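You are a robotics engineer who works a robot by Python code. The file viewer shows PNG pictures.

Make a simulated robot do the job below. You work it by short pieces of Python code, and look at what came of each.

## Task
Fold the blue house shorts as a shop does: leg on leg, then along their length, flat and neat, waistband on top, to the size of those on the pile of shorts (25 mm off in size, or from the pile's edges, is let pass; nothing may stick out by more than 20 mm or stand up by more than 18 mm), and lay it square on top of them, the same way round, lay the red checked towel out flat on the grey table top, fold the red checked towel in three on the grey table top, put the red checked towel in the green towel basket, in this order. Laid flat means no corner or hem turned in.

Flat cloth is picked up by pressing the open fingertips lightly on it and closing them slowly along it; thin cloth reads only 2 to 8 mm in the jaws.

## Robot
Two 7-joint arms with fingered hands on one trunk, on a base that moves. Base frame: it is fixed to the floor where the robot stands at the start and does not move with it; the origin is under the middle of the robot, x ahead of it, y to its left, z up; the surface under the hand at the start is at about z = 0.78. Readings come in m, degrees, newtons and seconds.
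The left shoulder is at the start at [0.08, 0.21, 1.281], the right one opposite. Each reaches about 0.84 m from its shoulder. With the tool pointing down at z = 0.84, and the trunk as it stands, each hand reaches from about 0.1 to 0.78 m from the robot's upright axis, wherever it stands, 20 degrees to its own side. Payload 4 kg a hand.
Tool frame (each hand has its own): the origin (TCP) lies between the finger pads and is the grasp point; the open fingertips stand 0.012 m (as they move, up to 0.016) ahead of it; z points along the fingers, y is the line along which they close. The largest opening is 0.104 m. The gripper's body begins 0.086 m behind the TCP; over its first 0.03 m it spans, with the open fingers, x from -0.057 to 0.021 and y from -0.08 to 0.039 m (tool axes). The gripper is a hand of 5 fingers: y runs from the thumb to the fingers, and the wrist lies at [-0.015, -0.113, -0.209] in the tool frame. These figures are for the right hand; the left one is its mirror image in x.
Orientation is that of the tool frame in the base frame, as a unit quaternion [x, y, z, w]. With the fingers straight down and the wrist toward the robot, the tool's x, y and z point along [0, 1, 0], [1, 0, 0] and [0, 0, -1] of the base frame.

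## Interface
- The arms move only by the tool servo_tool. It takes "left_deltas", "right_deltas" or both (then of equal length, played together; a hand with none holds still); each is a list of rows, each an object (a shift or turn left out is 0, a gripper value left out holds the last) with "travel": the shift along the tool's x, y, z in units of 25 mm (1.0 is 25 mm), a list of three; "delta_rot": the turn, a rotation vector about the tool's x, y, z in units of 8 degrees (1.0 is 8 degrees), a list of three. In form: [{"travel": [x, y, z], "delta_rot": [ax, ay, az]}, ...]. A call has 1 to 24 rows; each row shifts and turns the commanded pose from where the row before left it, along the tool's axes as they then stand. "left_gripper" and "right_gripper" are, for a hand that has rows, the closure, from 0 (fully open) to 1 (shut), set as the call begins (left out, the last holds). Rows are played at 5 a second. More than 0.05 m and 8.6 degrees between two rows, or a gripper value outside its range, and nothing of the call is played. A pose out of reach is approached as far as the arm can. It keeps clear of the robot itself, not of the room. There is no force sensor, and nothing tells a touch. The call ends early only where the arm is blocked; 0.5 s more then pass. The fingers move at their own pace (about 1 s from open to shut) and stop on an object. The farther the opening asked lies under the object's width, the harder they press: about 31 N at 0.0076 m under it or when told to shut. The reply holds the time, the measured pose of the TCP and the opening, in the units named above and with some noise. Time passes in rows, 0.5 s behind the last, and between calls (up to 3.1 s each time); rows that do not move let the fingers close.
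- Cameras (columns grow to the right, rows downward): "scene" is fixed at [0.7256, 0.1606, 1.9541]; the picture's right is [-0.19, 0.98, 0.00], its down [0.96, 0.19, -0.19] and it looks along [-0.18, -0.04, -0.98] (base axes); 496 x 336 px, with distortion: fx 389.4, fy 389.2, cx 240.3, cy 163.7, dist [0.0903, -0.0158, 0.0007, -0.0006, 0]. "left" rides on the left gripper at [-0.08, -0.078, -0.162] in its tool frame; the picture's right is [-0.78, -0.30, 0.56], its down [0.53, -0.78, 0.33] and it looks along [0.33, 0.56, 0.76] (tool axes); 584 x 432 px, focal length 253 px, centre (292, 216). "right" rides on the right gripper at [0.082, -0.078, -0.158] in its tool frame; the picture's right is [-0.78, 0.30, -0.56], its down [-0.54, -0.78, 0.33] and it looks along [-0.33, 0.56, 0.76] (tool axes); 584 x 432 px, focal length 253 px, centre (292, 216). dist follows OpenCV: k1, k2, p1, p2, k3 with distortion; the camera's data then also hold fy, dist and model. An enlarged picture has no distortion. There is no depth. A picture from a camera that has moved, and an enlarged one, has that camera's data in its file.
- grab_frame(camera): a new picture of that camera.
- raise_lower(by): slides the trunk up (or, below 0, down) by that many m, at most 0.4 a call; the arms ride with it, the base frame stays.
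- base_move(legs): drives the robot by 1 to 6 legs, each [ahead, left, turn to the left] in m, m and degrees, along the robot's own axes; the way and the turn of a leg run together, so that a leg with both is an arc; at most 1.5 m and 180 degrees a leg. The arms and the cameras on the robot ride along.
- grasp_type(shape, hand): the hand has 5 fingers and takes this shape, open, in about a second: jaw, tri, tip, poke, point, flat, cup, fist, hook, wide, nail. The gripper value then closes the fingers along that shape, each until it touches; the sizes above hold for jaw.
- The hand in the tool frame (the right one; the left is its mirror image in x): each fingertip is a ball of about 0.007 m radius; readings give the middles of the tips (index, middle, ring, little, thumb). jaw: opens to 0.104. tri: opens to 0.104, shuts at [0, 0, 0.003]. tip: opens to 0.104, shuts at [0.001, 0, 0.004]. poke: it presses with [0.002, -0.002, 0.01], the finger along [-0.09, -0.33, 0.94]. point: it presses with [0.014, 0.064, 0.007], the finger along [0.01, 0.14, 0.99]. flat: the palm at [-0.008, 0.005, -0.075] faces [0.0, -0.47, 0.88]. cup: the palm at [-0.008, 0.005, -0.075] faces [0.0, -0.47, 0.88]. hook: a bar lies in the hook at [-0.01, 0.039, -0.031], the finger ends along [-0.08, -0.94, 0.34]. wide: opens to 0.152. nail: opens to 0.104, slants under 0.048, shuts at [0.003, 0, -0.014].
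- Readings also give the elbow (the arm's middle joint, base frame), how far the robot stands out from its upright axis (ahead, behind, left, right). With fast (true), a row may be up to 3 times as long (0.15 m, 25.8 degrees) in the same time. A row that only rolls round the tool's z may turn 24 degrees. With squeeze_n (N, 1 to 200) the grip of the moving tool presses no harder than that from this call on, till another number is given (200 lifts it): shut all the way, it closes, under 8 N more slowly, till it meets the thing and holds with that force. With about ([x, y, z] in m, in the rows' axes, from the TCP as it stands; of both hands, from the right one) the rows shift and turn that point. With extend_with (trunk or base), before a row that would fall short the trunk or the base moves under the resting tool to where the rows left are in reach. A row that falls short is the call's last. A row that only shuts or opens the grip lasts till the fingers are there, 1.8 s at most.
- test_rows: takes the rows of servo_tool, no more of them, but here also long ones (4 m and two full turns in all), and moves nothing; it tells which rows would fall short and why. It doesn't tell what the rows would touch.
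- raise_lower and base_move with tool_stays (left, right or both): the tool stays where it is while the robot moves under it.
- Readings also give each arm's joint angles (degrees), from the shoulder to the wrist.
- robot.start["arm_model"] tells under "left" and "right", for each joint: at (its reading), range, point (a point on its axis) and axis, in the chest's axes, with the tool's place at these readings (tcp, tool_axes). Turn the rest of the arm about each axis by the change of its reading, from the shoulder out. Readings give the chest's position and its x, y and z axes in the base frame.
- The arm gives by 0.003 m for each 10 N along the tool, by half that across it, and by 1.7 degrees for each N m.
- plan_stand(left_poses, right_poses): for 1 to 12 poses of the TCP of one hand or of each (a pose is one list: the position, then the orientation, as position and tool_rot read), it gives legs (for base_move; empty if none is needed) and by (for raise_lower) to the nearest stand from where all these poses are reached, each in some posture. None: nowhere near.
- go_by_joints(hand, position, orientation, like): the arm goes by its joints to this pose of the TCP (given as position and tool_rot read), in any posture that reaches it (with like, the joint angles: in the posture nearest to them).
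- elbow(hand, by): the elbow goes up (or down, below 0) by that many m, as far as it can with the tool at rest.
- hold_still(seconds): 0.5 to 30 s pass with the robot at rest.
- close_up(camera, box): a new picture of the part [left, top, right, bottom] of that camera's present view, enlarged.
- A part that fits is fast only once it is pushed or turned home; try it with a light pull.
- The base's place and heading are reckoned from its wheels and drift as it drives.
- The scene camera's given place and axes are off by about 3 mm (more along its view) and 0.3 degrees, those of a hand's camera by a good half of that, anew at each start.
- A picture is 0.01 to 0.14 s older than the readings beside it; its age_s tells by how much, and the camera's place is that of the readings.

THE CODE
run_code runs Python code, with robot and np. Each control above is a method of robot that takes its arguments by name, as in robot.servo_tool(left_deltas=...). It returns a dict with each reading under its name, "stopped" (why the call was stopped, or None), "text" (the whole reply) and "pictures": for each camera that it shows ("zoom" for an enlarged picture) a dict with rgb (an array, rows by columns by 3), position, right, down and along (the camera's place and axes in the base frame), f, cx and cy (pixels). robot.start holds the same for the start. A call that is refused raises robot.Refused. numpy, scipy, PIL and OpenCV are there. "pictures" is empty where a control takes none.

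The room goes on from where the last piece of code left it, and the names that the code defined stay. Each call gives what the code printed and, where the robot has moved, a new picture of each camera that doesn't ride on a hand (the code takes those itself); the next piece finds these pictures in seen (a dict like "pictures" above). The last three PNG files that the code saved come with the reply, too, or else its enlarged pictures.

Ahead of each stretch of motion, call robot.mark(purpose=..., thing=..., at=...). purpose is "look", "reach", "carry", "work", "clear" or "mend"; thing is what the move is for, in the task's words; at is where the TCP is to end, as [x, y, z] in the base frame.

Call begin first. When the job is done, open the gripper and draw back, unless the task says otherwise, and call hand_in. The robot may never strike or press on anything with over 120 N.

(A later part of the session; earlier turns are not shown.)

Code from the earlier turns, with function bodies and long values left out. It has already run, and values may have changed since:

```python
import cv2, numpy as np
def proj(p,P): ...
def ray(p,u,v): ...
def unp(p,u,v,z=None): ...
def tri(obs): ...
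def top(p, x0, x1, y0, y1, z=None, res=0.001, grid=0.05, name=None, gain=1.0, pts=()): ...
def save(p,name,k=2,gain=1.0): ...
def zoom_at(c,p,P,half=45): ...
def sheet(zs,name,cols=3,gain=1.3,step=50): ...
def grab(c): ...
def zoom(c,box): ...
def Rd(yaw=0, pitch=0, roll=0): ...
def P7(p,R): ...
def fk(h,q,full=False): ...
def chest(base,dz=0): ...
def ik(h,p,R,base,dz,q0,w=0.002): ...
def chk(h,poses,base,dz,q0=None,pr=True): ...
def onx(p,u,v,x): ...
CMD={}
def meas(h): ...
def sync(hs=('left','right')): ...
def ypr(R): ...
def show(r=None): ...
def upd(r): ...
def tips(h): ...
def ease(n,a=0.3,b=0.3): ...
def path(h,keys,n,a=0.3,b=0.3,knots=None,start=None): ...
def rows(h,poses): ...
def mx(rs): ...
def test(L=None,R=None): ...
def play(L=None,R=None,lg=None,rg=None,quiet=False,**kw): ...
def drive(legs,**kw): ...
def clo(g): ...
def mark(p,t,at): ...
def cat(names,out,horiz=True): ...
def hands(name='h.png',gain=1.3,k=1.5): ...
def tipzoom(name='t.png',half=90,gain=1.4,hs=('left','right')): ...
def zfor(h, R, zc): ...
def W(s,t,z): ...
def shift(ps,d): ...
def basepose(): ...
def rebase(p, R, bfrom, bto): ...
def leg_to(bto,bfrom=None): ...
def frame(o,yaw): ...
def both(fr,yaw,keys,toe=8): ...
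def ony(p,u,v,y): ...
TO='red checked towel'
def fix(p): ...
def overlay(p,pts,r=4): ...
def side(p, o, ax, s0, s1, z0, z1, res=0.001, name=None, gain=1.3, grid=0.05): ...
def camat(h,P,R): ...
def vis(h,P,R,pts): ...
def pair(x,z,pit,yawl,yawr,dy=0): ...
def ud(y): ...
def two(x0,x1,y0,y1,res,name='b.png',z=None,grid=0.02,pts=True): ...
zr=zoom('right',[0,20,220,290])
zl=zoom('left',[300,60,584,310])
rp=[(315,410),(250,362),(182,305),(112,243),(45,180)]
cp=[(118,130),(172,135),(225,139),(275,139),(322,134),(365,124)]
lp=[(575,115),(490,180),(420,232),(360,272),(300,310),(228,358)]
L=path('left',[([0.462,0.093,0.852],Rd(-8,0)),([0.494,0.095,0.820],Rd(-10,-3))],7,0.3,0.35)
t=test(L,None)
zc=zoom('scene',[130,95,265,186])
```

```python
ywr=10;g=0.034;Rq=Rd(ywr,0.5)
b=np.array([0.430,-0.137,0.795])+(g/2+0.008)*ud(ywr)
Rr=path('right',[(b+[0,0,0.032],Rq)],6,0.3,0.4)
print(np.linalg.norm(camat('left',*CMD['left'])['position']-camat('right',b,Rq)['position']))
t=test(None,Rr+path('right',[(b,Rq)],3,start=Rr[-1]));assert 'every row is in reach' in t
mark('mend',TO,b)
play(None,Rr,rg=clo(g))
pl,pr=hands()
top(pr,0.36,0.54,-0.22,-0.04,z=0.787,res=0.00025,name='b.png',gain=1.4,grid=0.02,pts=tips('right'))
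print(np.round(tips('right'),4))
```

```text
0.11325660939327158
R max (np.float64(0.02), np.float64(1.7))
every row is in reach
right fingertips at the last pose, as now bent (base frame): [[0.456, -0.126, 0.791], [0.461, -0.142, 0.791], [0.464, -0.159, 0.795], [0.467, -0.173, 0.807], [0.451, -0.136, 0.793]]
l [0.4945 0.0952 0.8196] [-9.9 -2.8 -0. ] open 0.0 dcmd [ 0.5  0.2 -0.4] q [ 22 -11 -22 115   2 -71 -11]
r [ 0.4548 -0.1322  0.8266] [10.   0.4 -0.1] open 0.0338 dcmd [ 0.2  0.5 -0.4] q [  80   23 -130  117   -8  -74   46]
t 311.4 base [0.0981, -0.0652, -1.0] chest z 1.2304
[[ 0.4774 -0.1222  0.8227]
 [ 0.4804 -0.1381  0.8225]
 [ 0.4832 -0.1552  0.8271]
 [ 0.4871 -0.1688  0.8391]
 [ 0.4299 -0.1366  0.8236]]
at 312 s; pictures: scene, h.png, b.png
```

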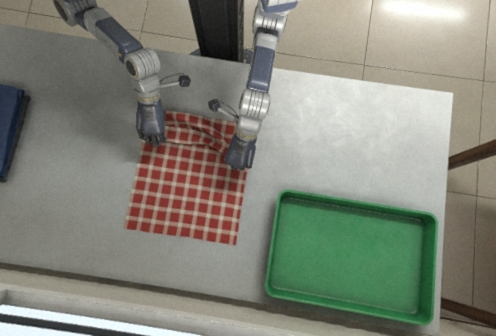

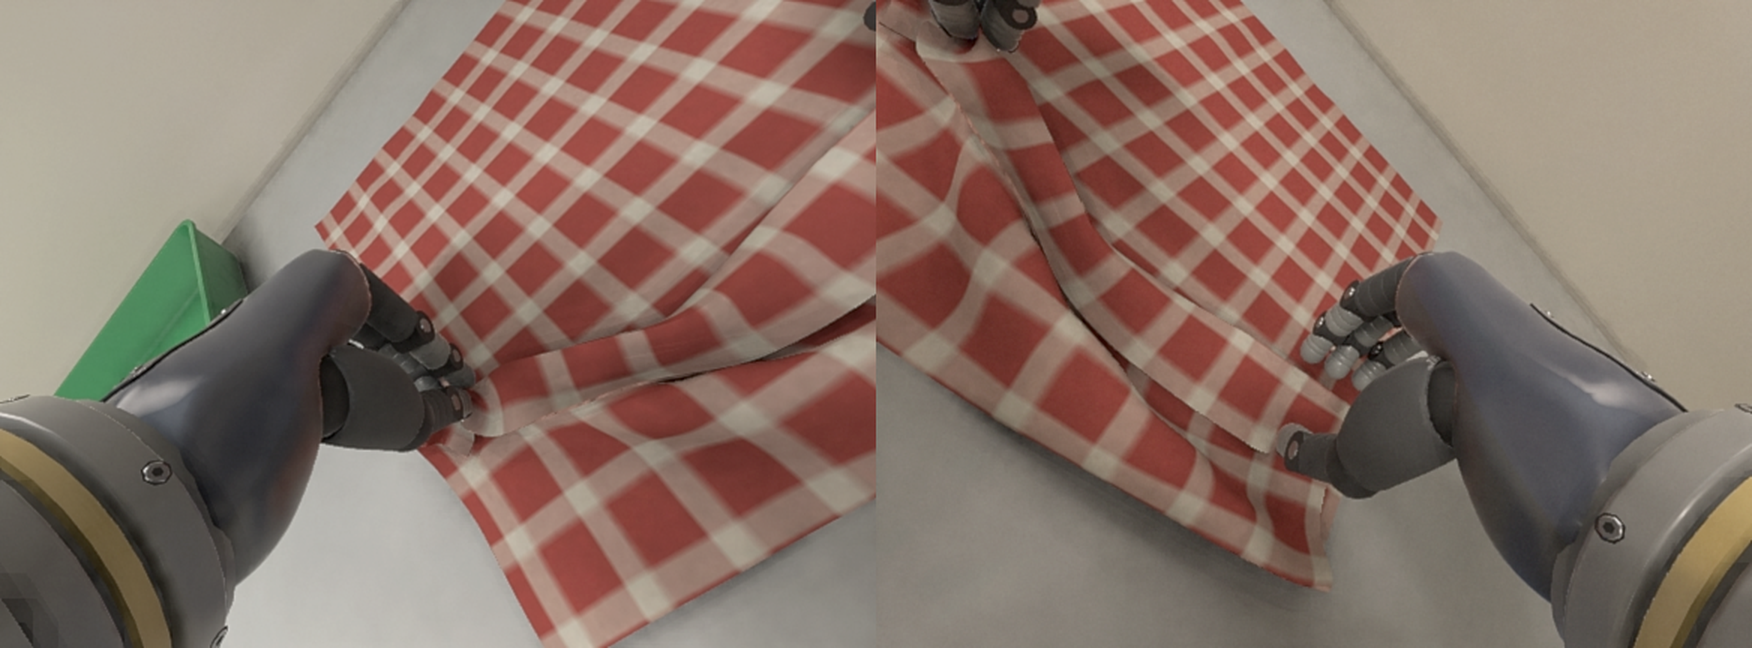

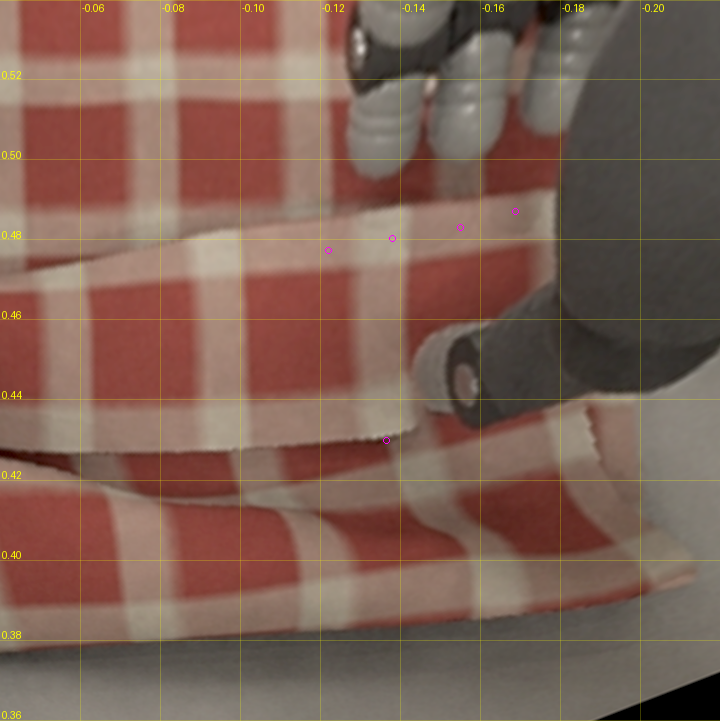

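```python
g=0.029
b=np.array([0.4305,-0.136,0.7952])+(g/2+0.008)*ud(ywr)
play(None,path('right',[(b,Rq)],5,0.2,0.5),rg=clo(g))
print(np.round(tips('right'),4))
b2=b+0.008*ud(ywr)
Rr=path('right',[(b2,Rq)],3,0.1,0.1);Rr+=[Rr[-1]]*3
play(None,Rr,rg=1.0,squeeze_n=7)
pr=grab('right');sheet([zoom_at('right',pr,b2,75)],'a.png',cols=1,gain=1.5)
print(np.round(tips('right'),4))
```

```text
l [0.4944 0.0952 0.8196] [-9.9 -2.8 -0. ] open 0.0 dcmd [ 0.4  0.2 -0.4] q [ 22 -11 -22 115   2 -71 -11]
r [ 0.4525 -0.1312  0.7956] [10.   0.5 -0. ] open 0.0288 dcmd [-0.2  0.9  0.4] q [  80   25 -134  112  -10  -69   51]
t 313.6 base [0.0981, -0.0652, -1.0] chest z 1.2304
[[ 0.4723 -0.1215  0.7919]
 [ 0.4761 -0.1384  0.7922]
 [ 0.4786 -0.1551  0.7958]
 [ 0.4829 -0.168   0.8088]
 [ 0.4299 -0.1355  0.793 ]]
l [0.4944 0.0952 0.8196] [-9.9 -2.8 -0. ] open 0.0 dcmd [ 0.4  0.2 -0.4] q [ 22 -11 -22 115   2 -71 -11]
r [ 0.4608 -0.1291  0.7959] [10.   0.5 -0. ] open 0.0 dcmd [0.3 1.6 0.7] q [  79   24 -131  111  -10  -68   49]
t 315.3 base [0.0981, -0.0652, -1.0] chest z 1.2304
[[ 0.462  -0.123   0.7925]
 [ 0.4725 -0.1386  0.7923]
 [ 0.4671 -0.1567  0.7942]
 [ 0.4712 -0.1702  0.8087]
 [ 0.4531 -0.1298  0.7918]]
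at 315 s; pictures: scene, a.png
```

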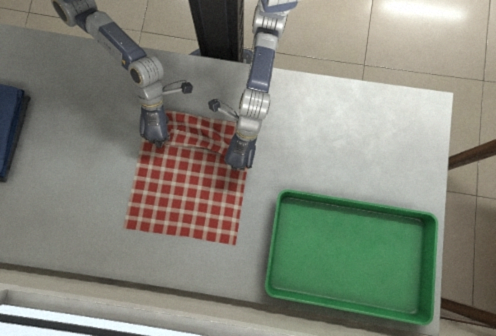

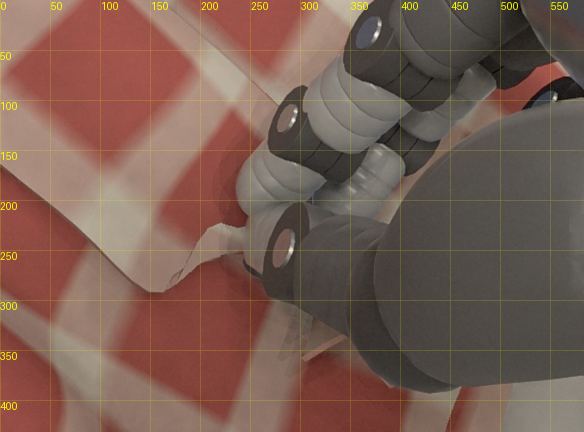

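```python
Rr=path('right',[(b2+[0.004,0,0.012],Rq),(b2+[0.022,-0.004,0.028],Rq)],5,0.3,0.3)
play(None,Rr,squeeze_n=12)
pl,pr=hands();sheet([zoom_at('right',pr,Rr[-1][0],90)],'a.png',cols=1,gain=1.5)
```

```text
l [0.4945 0.0952 0.8195] [-9.9 -2.8 -0. ] open 0.0 dcmd [ 0.5  0.2 -0.5] q [ 22 -11 -22 115   2 -71 -11]
r [ 0.483  -0.1338  0.8233] [10.   0.4  0. ] open 0.0 dcmd [0.5 0.9 0.1] q [  78   19 -121  113   -6  -72   38]
t 316.9 base [0.0981, -0.0652, -1.0] chest z 1.2303
at 317 s; pictures: scene, h.png, a.png
```

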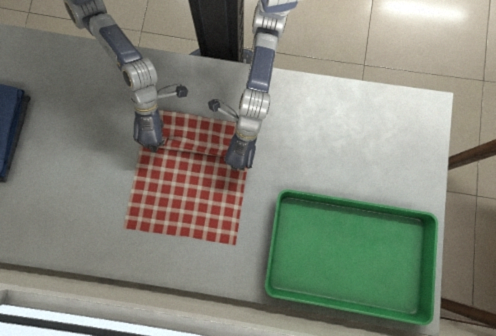

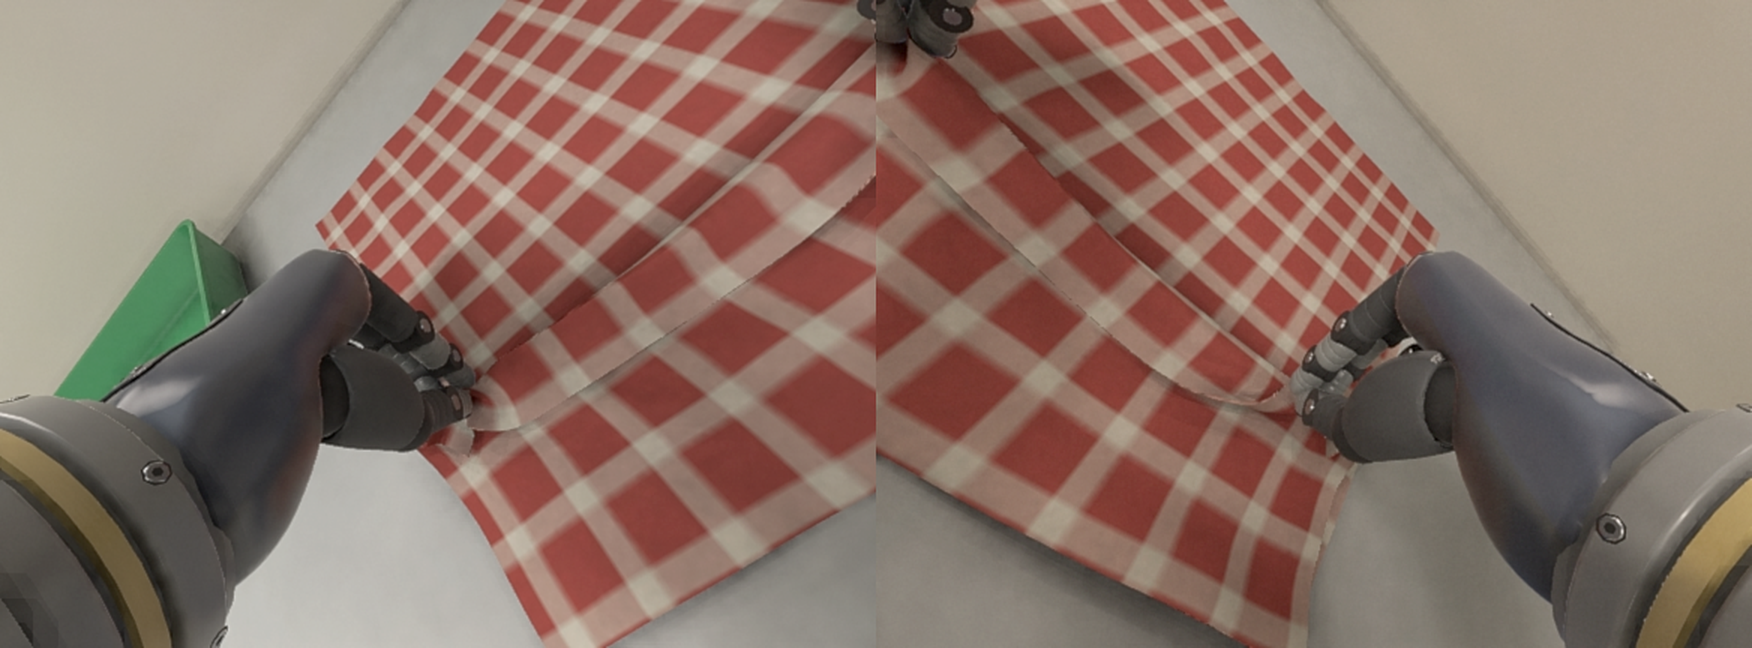

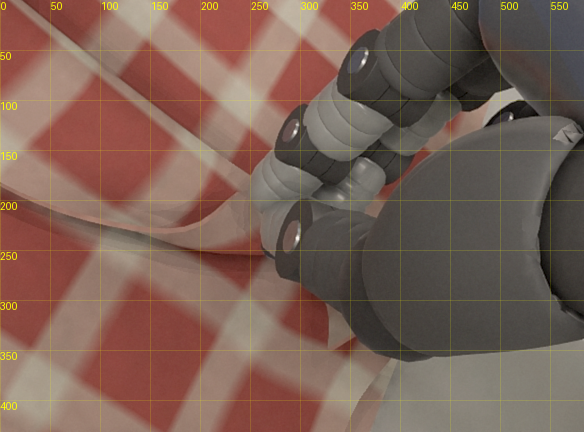

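```python
zc=zoom('scene',[115,95,275,255]);top(zc,0.33,0.78,-0.24,0.18,res=0.0006,name='c.png',gain=1.2,grid=0.02)
two(0.35,0.60,-0.24,0.18,0.0006,z=0.79)
sheet([zoom('left',[480,0,584,140]),zoom('right',[0,0,140,104])],'a.png',cols=2,gain=1.6)
```

```text
at 317 s; pictures: c.png, b.png, a.png
```

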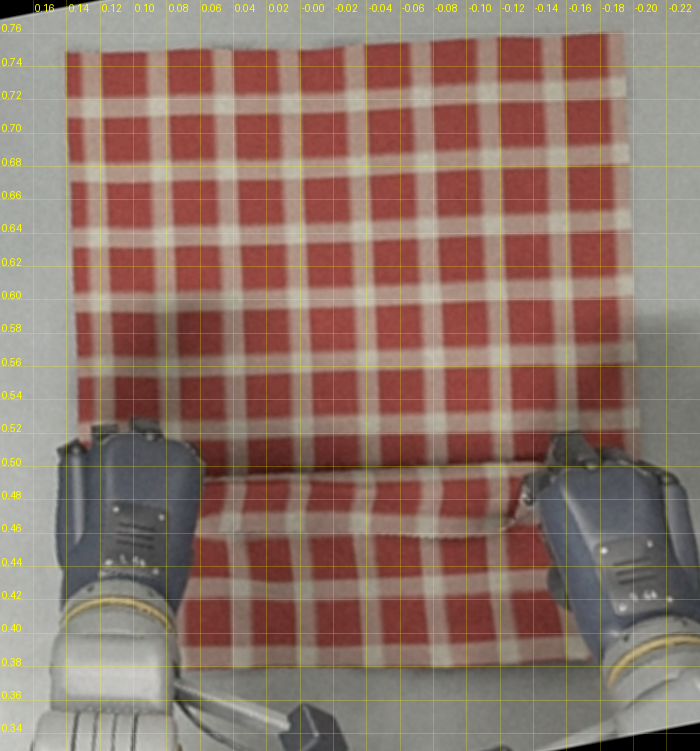

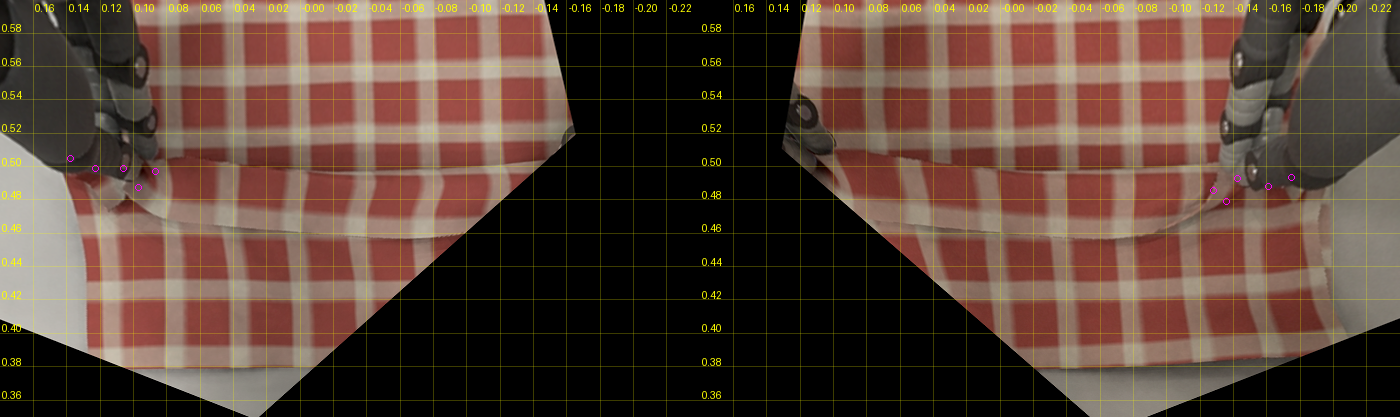

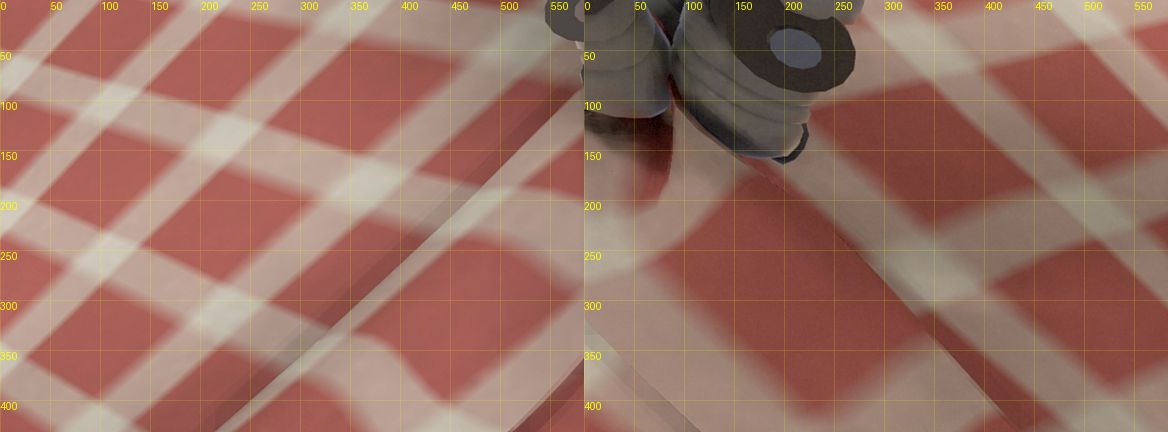

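```python
Rr=path('right',[([0.513,-0.148,0.817],Rd(10,-4))],5,0.3,0.3)
mark('work',TO,[0.535,-0.153,0.803])
play(None,Rr)
pl,pr=hands()
zc=zoom('scene',[115,95,275,255]);top(zc,0.33,0.63,-0.24,0.18,res=0.0006,name='c.png',gain=1.2,grid=0.02)
sheet([zoom_at('right',pr,Rr[-1][0],100)],'a.png',cols=1,gain=1.5)
```

```text
l [0.4944 0.0952 0.8195] [-9.9 -2.8 -0. ] open 0.0 dcmd [ 0.4  0.2 -0.5] q [ 22 -11 -22 115   2 -71 -11]
r [ 0.5133 -0.1467  0.817 ] [10.2 -4.   0.1] open 0.0 dcmd [0.3 1.3 0. ] q [ 66   7 -94 106  -3 -74  19]
t 318.2 base [0.0981, -0.0652, -1.0] chest z 1.2303
at 318 s; pictures: scene, h.png, c.png, a.png
```

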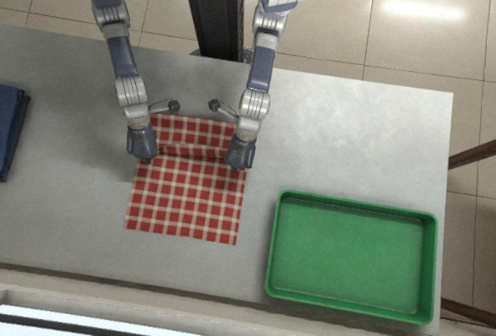

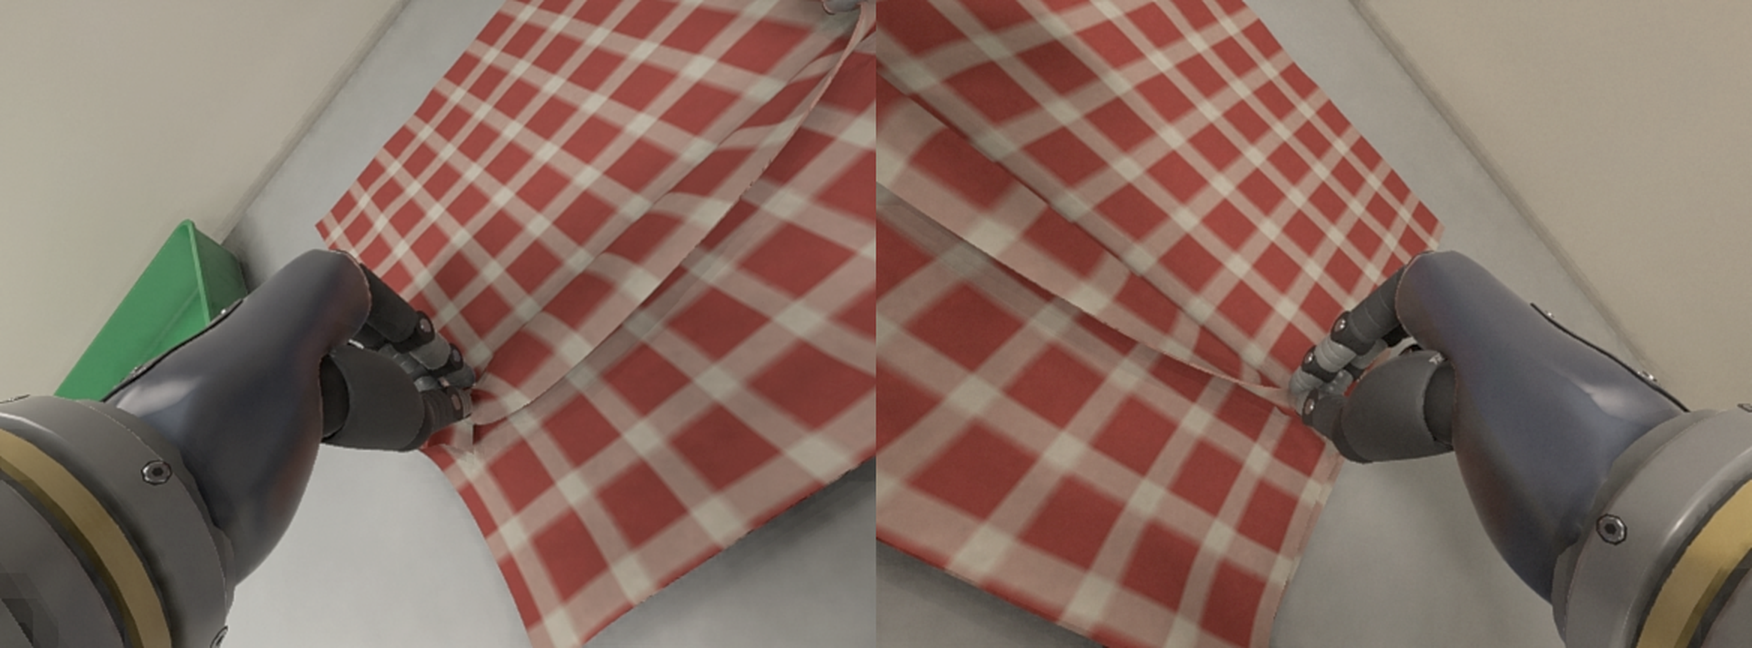

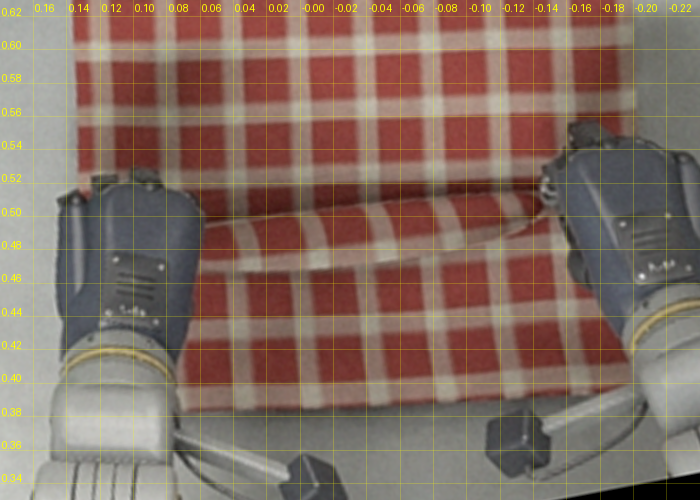

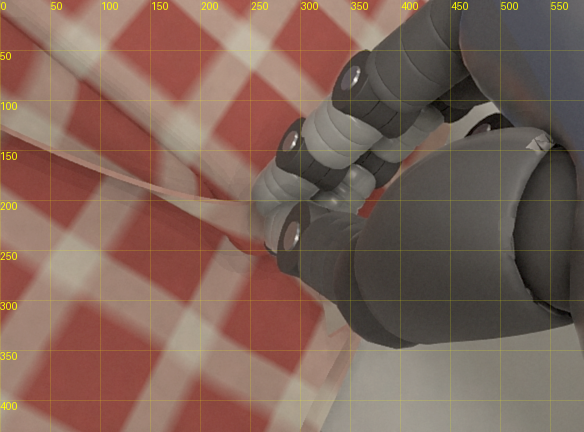

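```python
L=path('left',[([0.512,0.096,0.809],Rd(-9,-6)),([0.545,0.098,0.802],Rd(-8,-6)),([0.575,0.099,0.804],Rd(-8,-4)),([0.605,0.10,0.85],Rd(-8,0))],12,0.1,0.25)
Rr=path('right',[([0.528,-0.151,0.808],Rd(9,-6)),([0.558,-0.155,0.802],Rd(8,-6)),([0.588,-0.156,0.804],Rd(8,-4)),([0.618,-0.156,0.85],Rd(8,0))],12,0.1,0.25)
t=test(L,Rr);assert 'every row is in reach' in t
mark('clear',TO,L[-1][0])
play(L,Rr,lg=clo(0.016),rg=clo(0.016))
pl,pr=hands()
zc=zoom('scene',[115,95,275,255]);top(zc,0.33,0.78,-0.24,0.18,res=0.0006,name='c.png',gain=1.2,grid=0.02)
```

```text
L max (np.float64(0.015), np.float64(2.1))
R max (np.float64(0.014), np.float64(1.5))
every row is in reach
left fingertips at the last pose, as now bent (base frame): [[0.608, 0.092, 0.845], [0.61, 0.111, 0.845], [0.609, 0.128, 0.85], [0.613, 0.143, 0.862], [0.598, 0.101, 0.846]]
right fingertips at the last pose, as now bent (base frame): [[0.62, -0.15, 0.846], [0.629, -0.165, 0.846], [0.623, -0.183, 0.85], [0.627, -0.197, 0.862], [0.615, -0.156, 0.848]]
l [0.6049 0.0997 0.8501] [-8.  -0.2 -0. ] open 0.017 dcmd [-0.1 -0.3  0.1] q [ 19  12 -24 100   6 -74  -1]
r [ 0.6182 -0.1543  0.8505] [ 8.1 -0.3  0.2] open 0.0143 dcmd [0.2 1.7 0.5] q [ 32  32 -68  93  11 -72  32]
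t 320.9 base [0.0981, -0.0652, -1.0] chest z 1.2303
at 321 s; pictures: scene, h.png, c.png
```

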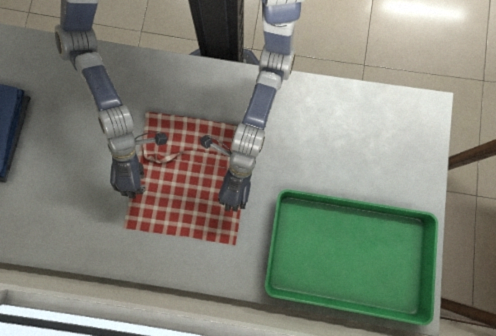

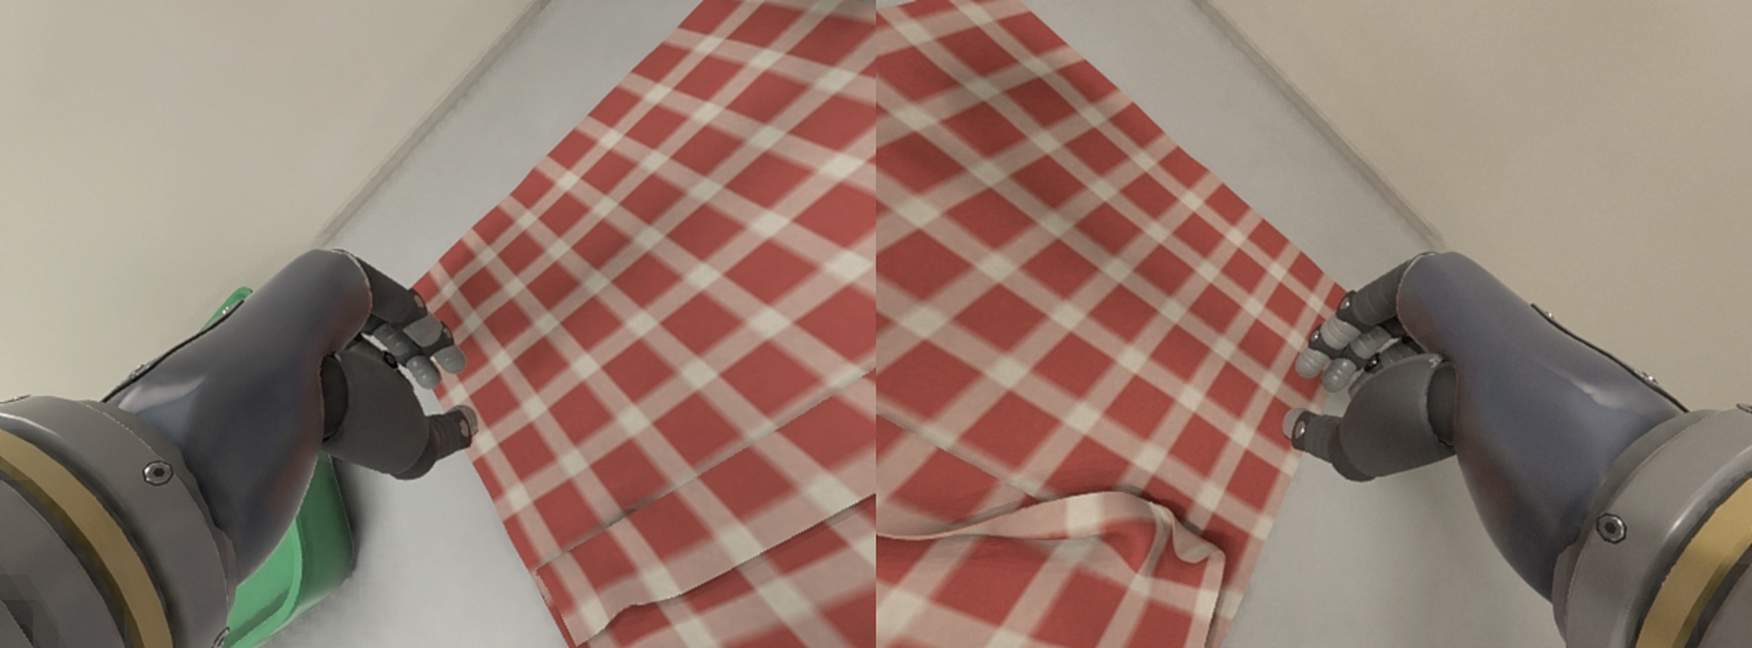

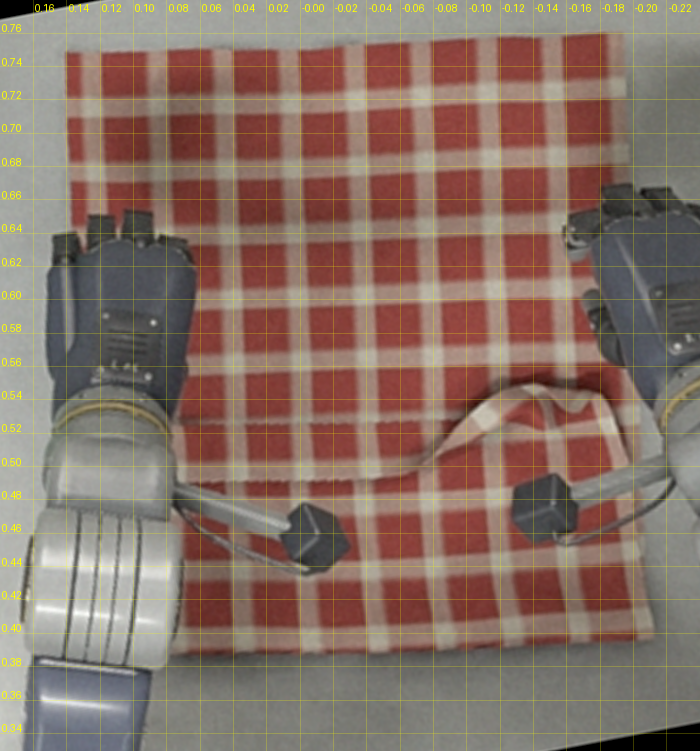

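```python
za=zoom('right',[20,300,260,432]);zb=zoom('left',[340,290,584,432]);zc=zoom('scene',[135,135,200,180])
sheet([za,zb,zc],'a.png',cols=2,gain=1.5)
two(0.46,0.60,-0.22,0.16,0.0005,z=0.785,pts=False)
```

```text
at 321 s; pictures: a.png, b.png
```

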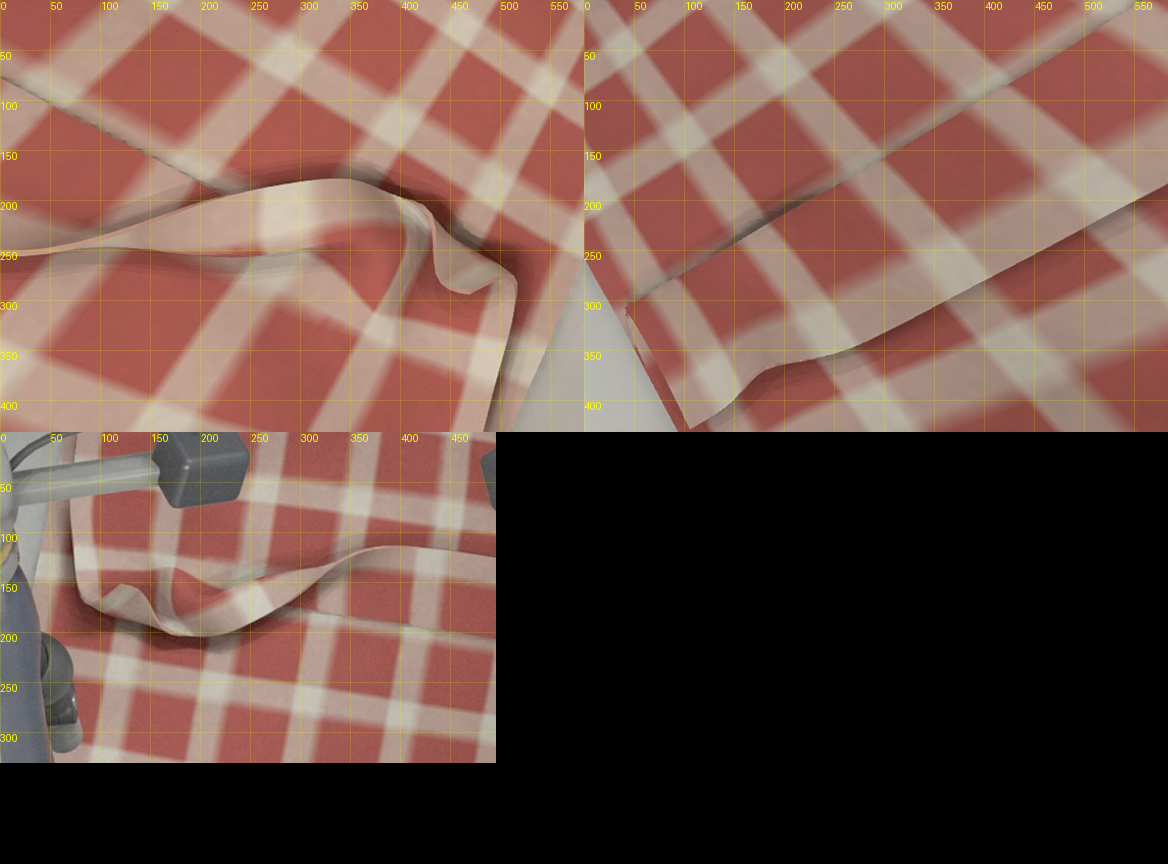

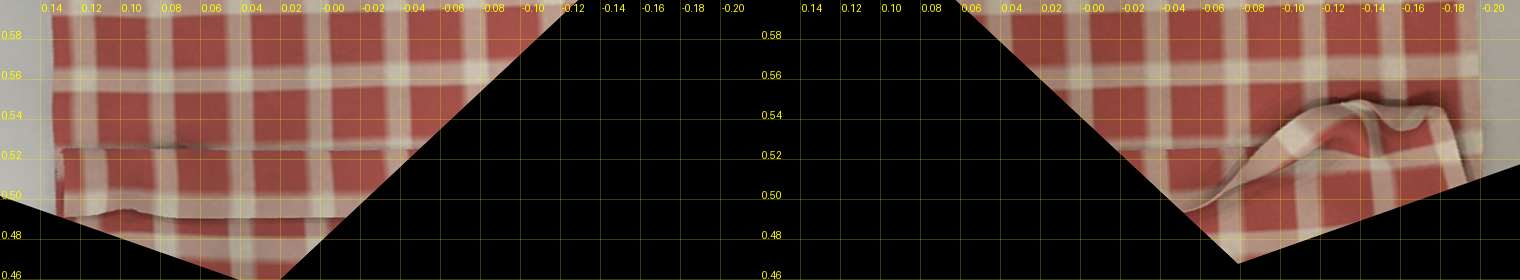

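```python
g=0.045;TH=np.array([0,-(g/2+0.008),0.003])
def at_thumb(T,R): return (np.array(T)-R.apply(TH),R)
Rz=Rd(50,22)
K1=[at_thumb([0.53,-0.15,0.84],Rd(35,15)),at_thumb([0.498,-0.138,0.808],Rz),at_thumb([0.501,-0.132,0.7918],Rz)]
R1=path('right',K1,10,0.25,0.3);L1=path('left',[([0.66,0.235,0.96],Rd(-15,25))],10,0.25,0.3)
K2=[at_thumb([0.517,-0.10,0.7915],Rz),at_thumb([0.520,-0.02,0.7915],Rz),at_thumb([0.522,0.09,0.7915],Rz),at_thumb([0.54,0.125,0.7925],Rz),at_thumb([0.57,0.14,0.80],Rz)]
R2=path('right',K2,14,0.1,0.2,start=R1[-1])
t=test(L1+[L1[-1]]*14,R1+R2)
```

```text
L max (np.float64(0.025), np.float64(3.6))
R max (np.float64(0.026), np.float64(7.0))
every row is in reach
left fingertips at the last pose, as now bent (base frame): [[0.673, 0.226, 0.963], [0.677, 0.242, 0.963], [0.68, 0.259, 0.966], [0.682, 0.273, 0.978], [0.647, 0.239, 0.95]]
right fingertips at the last pose, as now bent (base frame): [[0.593, 0.178, 0.816], [0.606, 0.167, 0.816], [0.619, 0.155, 0.82], [0.628, 0.144, 0.832], [0.579, 0.151, 0.805]]
at 321 s; pictures: scene
```

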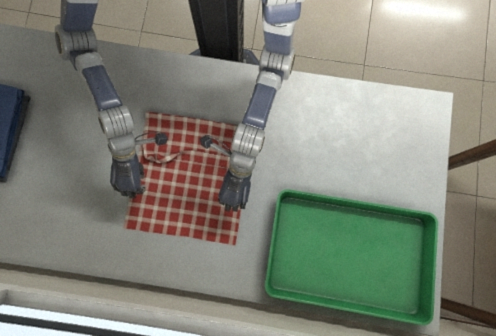

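```python
mark('work',TO,K2[-1][0])
R2a=path('right',[K2[0],at_thumb([0.5195,-0.035,0.7915],Rz)],7,0.2,0.3,start=R1[-1])
play(L1+[L1[-1]]*7,R1+R2a,rg=clo(g))
pl,pr=hands()
print(np.round(tips('right'),4))
sheet([zoom_at('right',pr,tips('right')[4],90)],'a.png',cols=1,gain=1.5)
```

```text
l [0.6602 0.2358 0.9596] [-15.   25.    0.1] open 0.017 dcmd [ 0.2  0.8 -0.4] q [ 37  20 -10 100  41 -68 -37]
r [ 0.5371 -0.013   0.8062] [50.  21.9 -0.1] open 0.044 dcmd [0.1 1.2 0.5] q [ 60  11 -97  92  34 -34 -26]
t 325.4 base [0.0981, -0.0652, -1.0] chest z 1.23
[[ 0.551   0.0133  0.8138]
 [ 0.564   0.0007  0.8133]
 [ 0.5763 -0.0093  0.817 ]
 [ 0.5857 -0.0218  0.8287]
 [ 0.519  -0.0342  0.7922]]
at 325 s; pictures: scene, h.png, a.png
```

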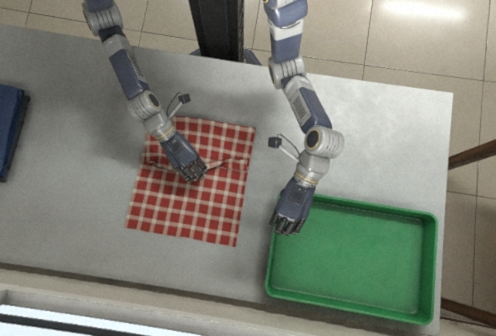

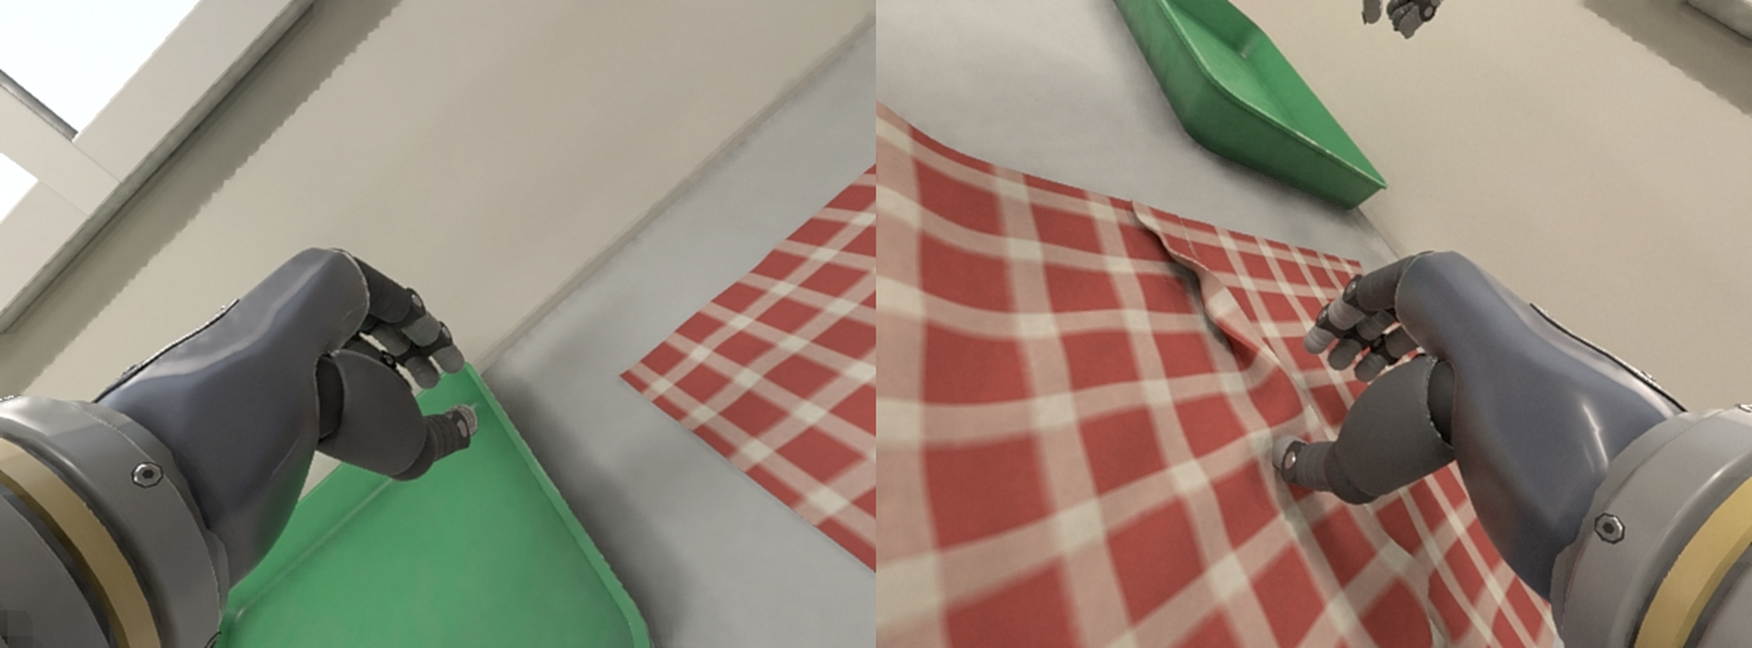

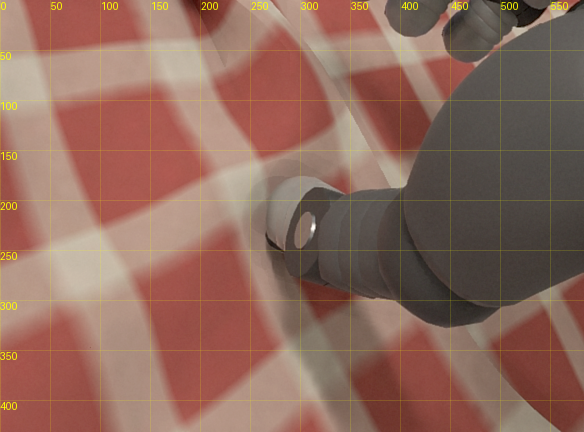

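```python
zc=zoom('scene',[115,95,275,255]);top(zc,0.33,0.78,-0.24,0.22,res=0.0006,name='c.png',gain=1.2,grid=0.02)
top(pr,0.36,0.62,-0.14,0.22,res=0.0005,name='b.png',gain=1.3,grid=0.02,z=0.785,pts=tips('right'))
```

```text
at 325 s; pictures: c.png, b.png
```

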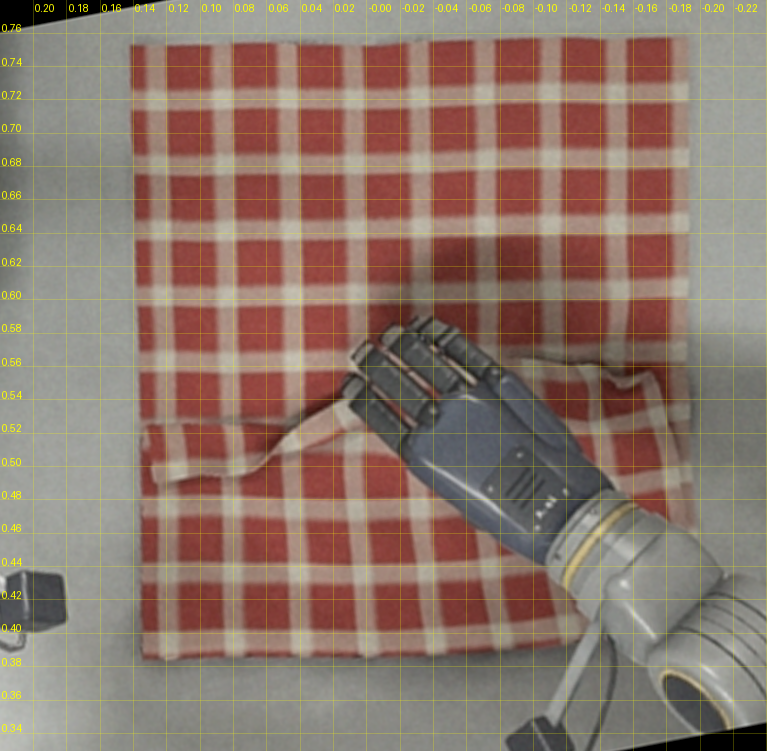

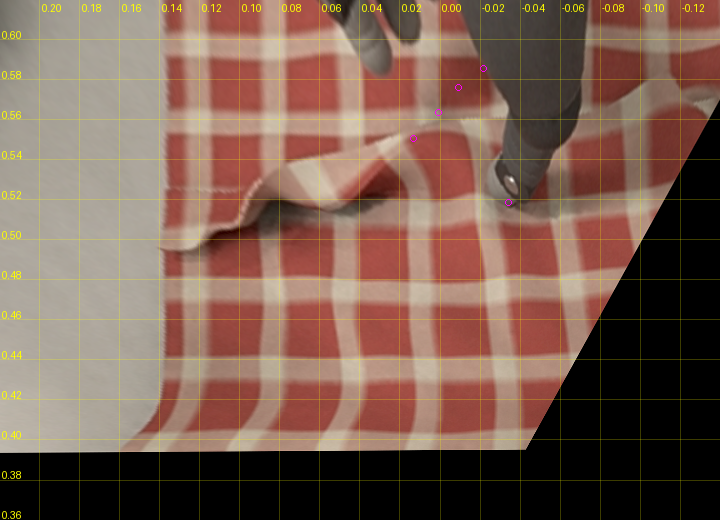

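```python
K2=[at_thumb([0.520,-0.015,0.7935],Rz),at_thumb([0.520,0.085,0.7935],Rz),at_thumb([0.535,0.118,0.7935],Rz),at_thumb([0.565,0.130,0.797],Rz),at_thumb([0.585,0.11,0.84],Rd(42,18))]
R2=path('right',K2,14,0.15,0.2)
t=test(None,R2);assert 'every row is in reach' in t
play(None,R2)
pl,pr=hands()
top(pr,0.44,0.66,-0.14,0.22,res=0.0005,name='b.png',gain=1.3,grid=0.02,z=0.785,pts=tips('right'))
zc=zoom('scene',[115,95,275,255]);top(zc,0.33,0.78,-0.24,0.22,res=0.0006,name='c.png',gain=1.2,grid=0.02)
```

```text
R max (np.float64(0.022), np.float64(3.2))
every row is in reach
right fingertips at the last pose, as now bent (base frame): [[0.624, 0.154, 0.858], [0.635, 0.141, 0.857], [0.646, 0.128, 0.861], [0.654, 0.115, 0.873], [0.585, 0.111, 0.84]]
l [0.6602 0.2361 0.9593] [-15.   25.    0.1] open 0.017 dcmd [ 0.2  1.1 -0.7] q [ 37  20 -10 100  41 -68 -37]
r [0.6065 0.1297 0.8521] [42.2 18.1 -0.2] open 0.044 dcmd [ 0.6  0.9 -0.2] q [-12  37 -54  70   7 -42  28]
t 328.5 base [0.0981, -0.0652, -1.0] chest z 1.2299
at 328 s; pictures: scene, h.png, b.png, c.png
```

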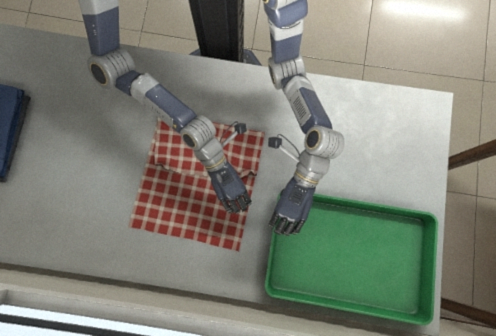

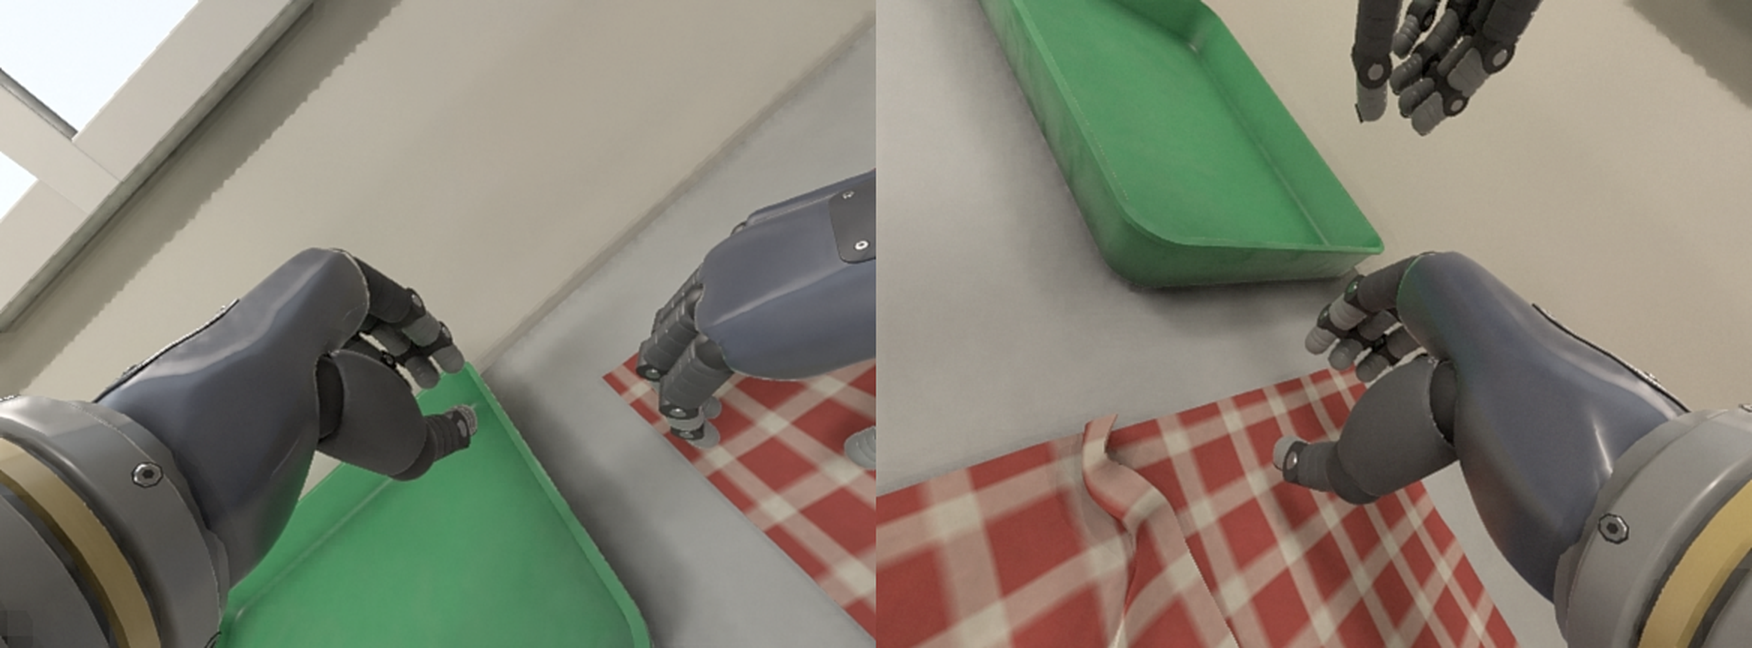

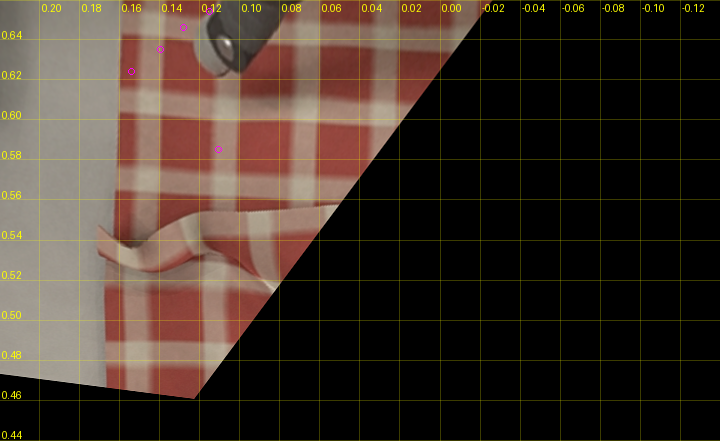

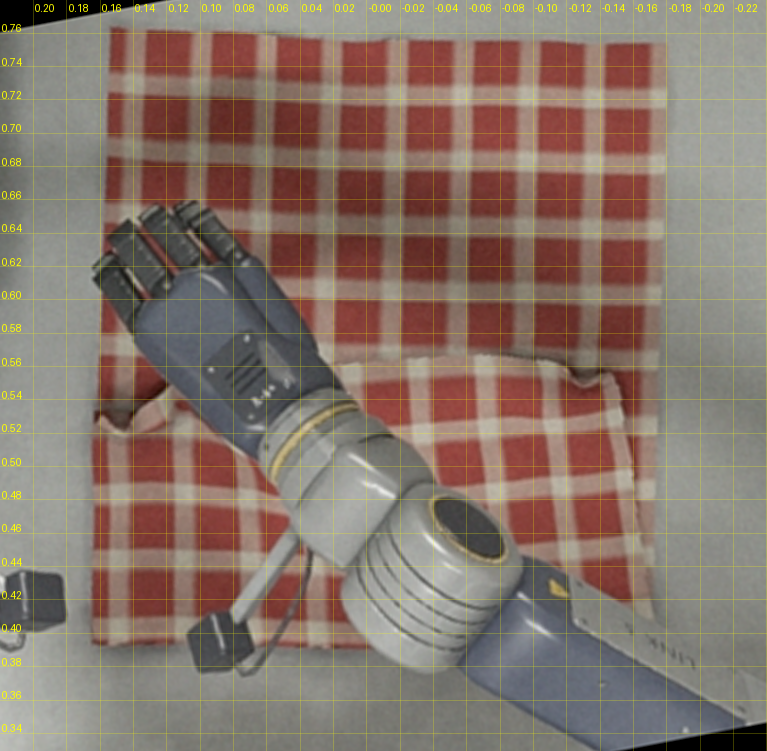

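```python
Rr=path('right',[([0.565,0.0,0.86],Rd(28,10)),([0.525,-0.12,0.835],Rd(15,1))],12,0.25,0.3)
L=path('left',[([0.60,0.21,0.93],Rd(-12,15)),([0.495,0.143,0.835],Rd(-10,1))],12,0.4,0.3)
print(np.round([np.linalg.norm(camat('left',*a_)['position']-camat('right',*b_)['position']) for a_,b_ in zip(L,Rr)],2))
t=test(L,Rr);assert 'every row is in reach' in t
mark('reach',TO,[0.54,0.143,0.793])
play(L,Rr,lg=clo(0.008),rg=clo(0.008))
pl,pr=hands()
two(0.44,0.64,-0.20,0.20,0.0005,z=0.785)
zc=zoom('scene',[115,95,275,255]);top(zc,0.33,0.78,-0.24,0.22,res=0.0006,name='c.png',gain=1.2,grid=0.02)
```

```text
[0.14 0.14 0.14 0.14 0.13 0.13 0.13 0.13 0.14 0.14 0.14 0.14]
L max (np.float64(0.029), np.float64(3.7))
R max (np.float64(0.03), np.float64(3.7))
every row is in reach
left fingertips at the last pose, as now bent (base frame): [[0.509, 0.135, 0.831], [0.512, 0.152, 0.831], [0.515, 0.169, 0.835], [0.52, 0.182, 0.847], [0.479, 0.146, 0.832]]
right fingertips at the last pose, as now bent (base frame): [[0.553, -0.106, 0.832], [0.556, -0.122, 0.832], [0.561, -0.138, 0.836], [0.566, -0.153, 0.848], [0.495, -0.127, 0.832]]
l [0.4948 0.1429 0.8352] [-10.2   1.2  -0.2] open 0.0067 dcmd [-0.2 -0.1  0.2] q [ 31 -12 -16 118  12 -71 -25]
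r [ 0.5254 -0.119   0.835 ] [15.   0.9 -0.3] open 0.007 dcmd [0.4 1.  0. ] q [ 21   2 -49 107  -6 -71  12]
t 331.9 base [0.0981, -0.0652, -1.0] chest z 1.2299
at 332 s; pictures: scene, h.png, b.png, c.png
```

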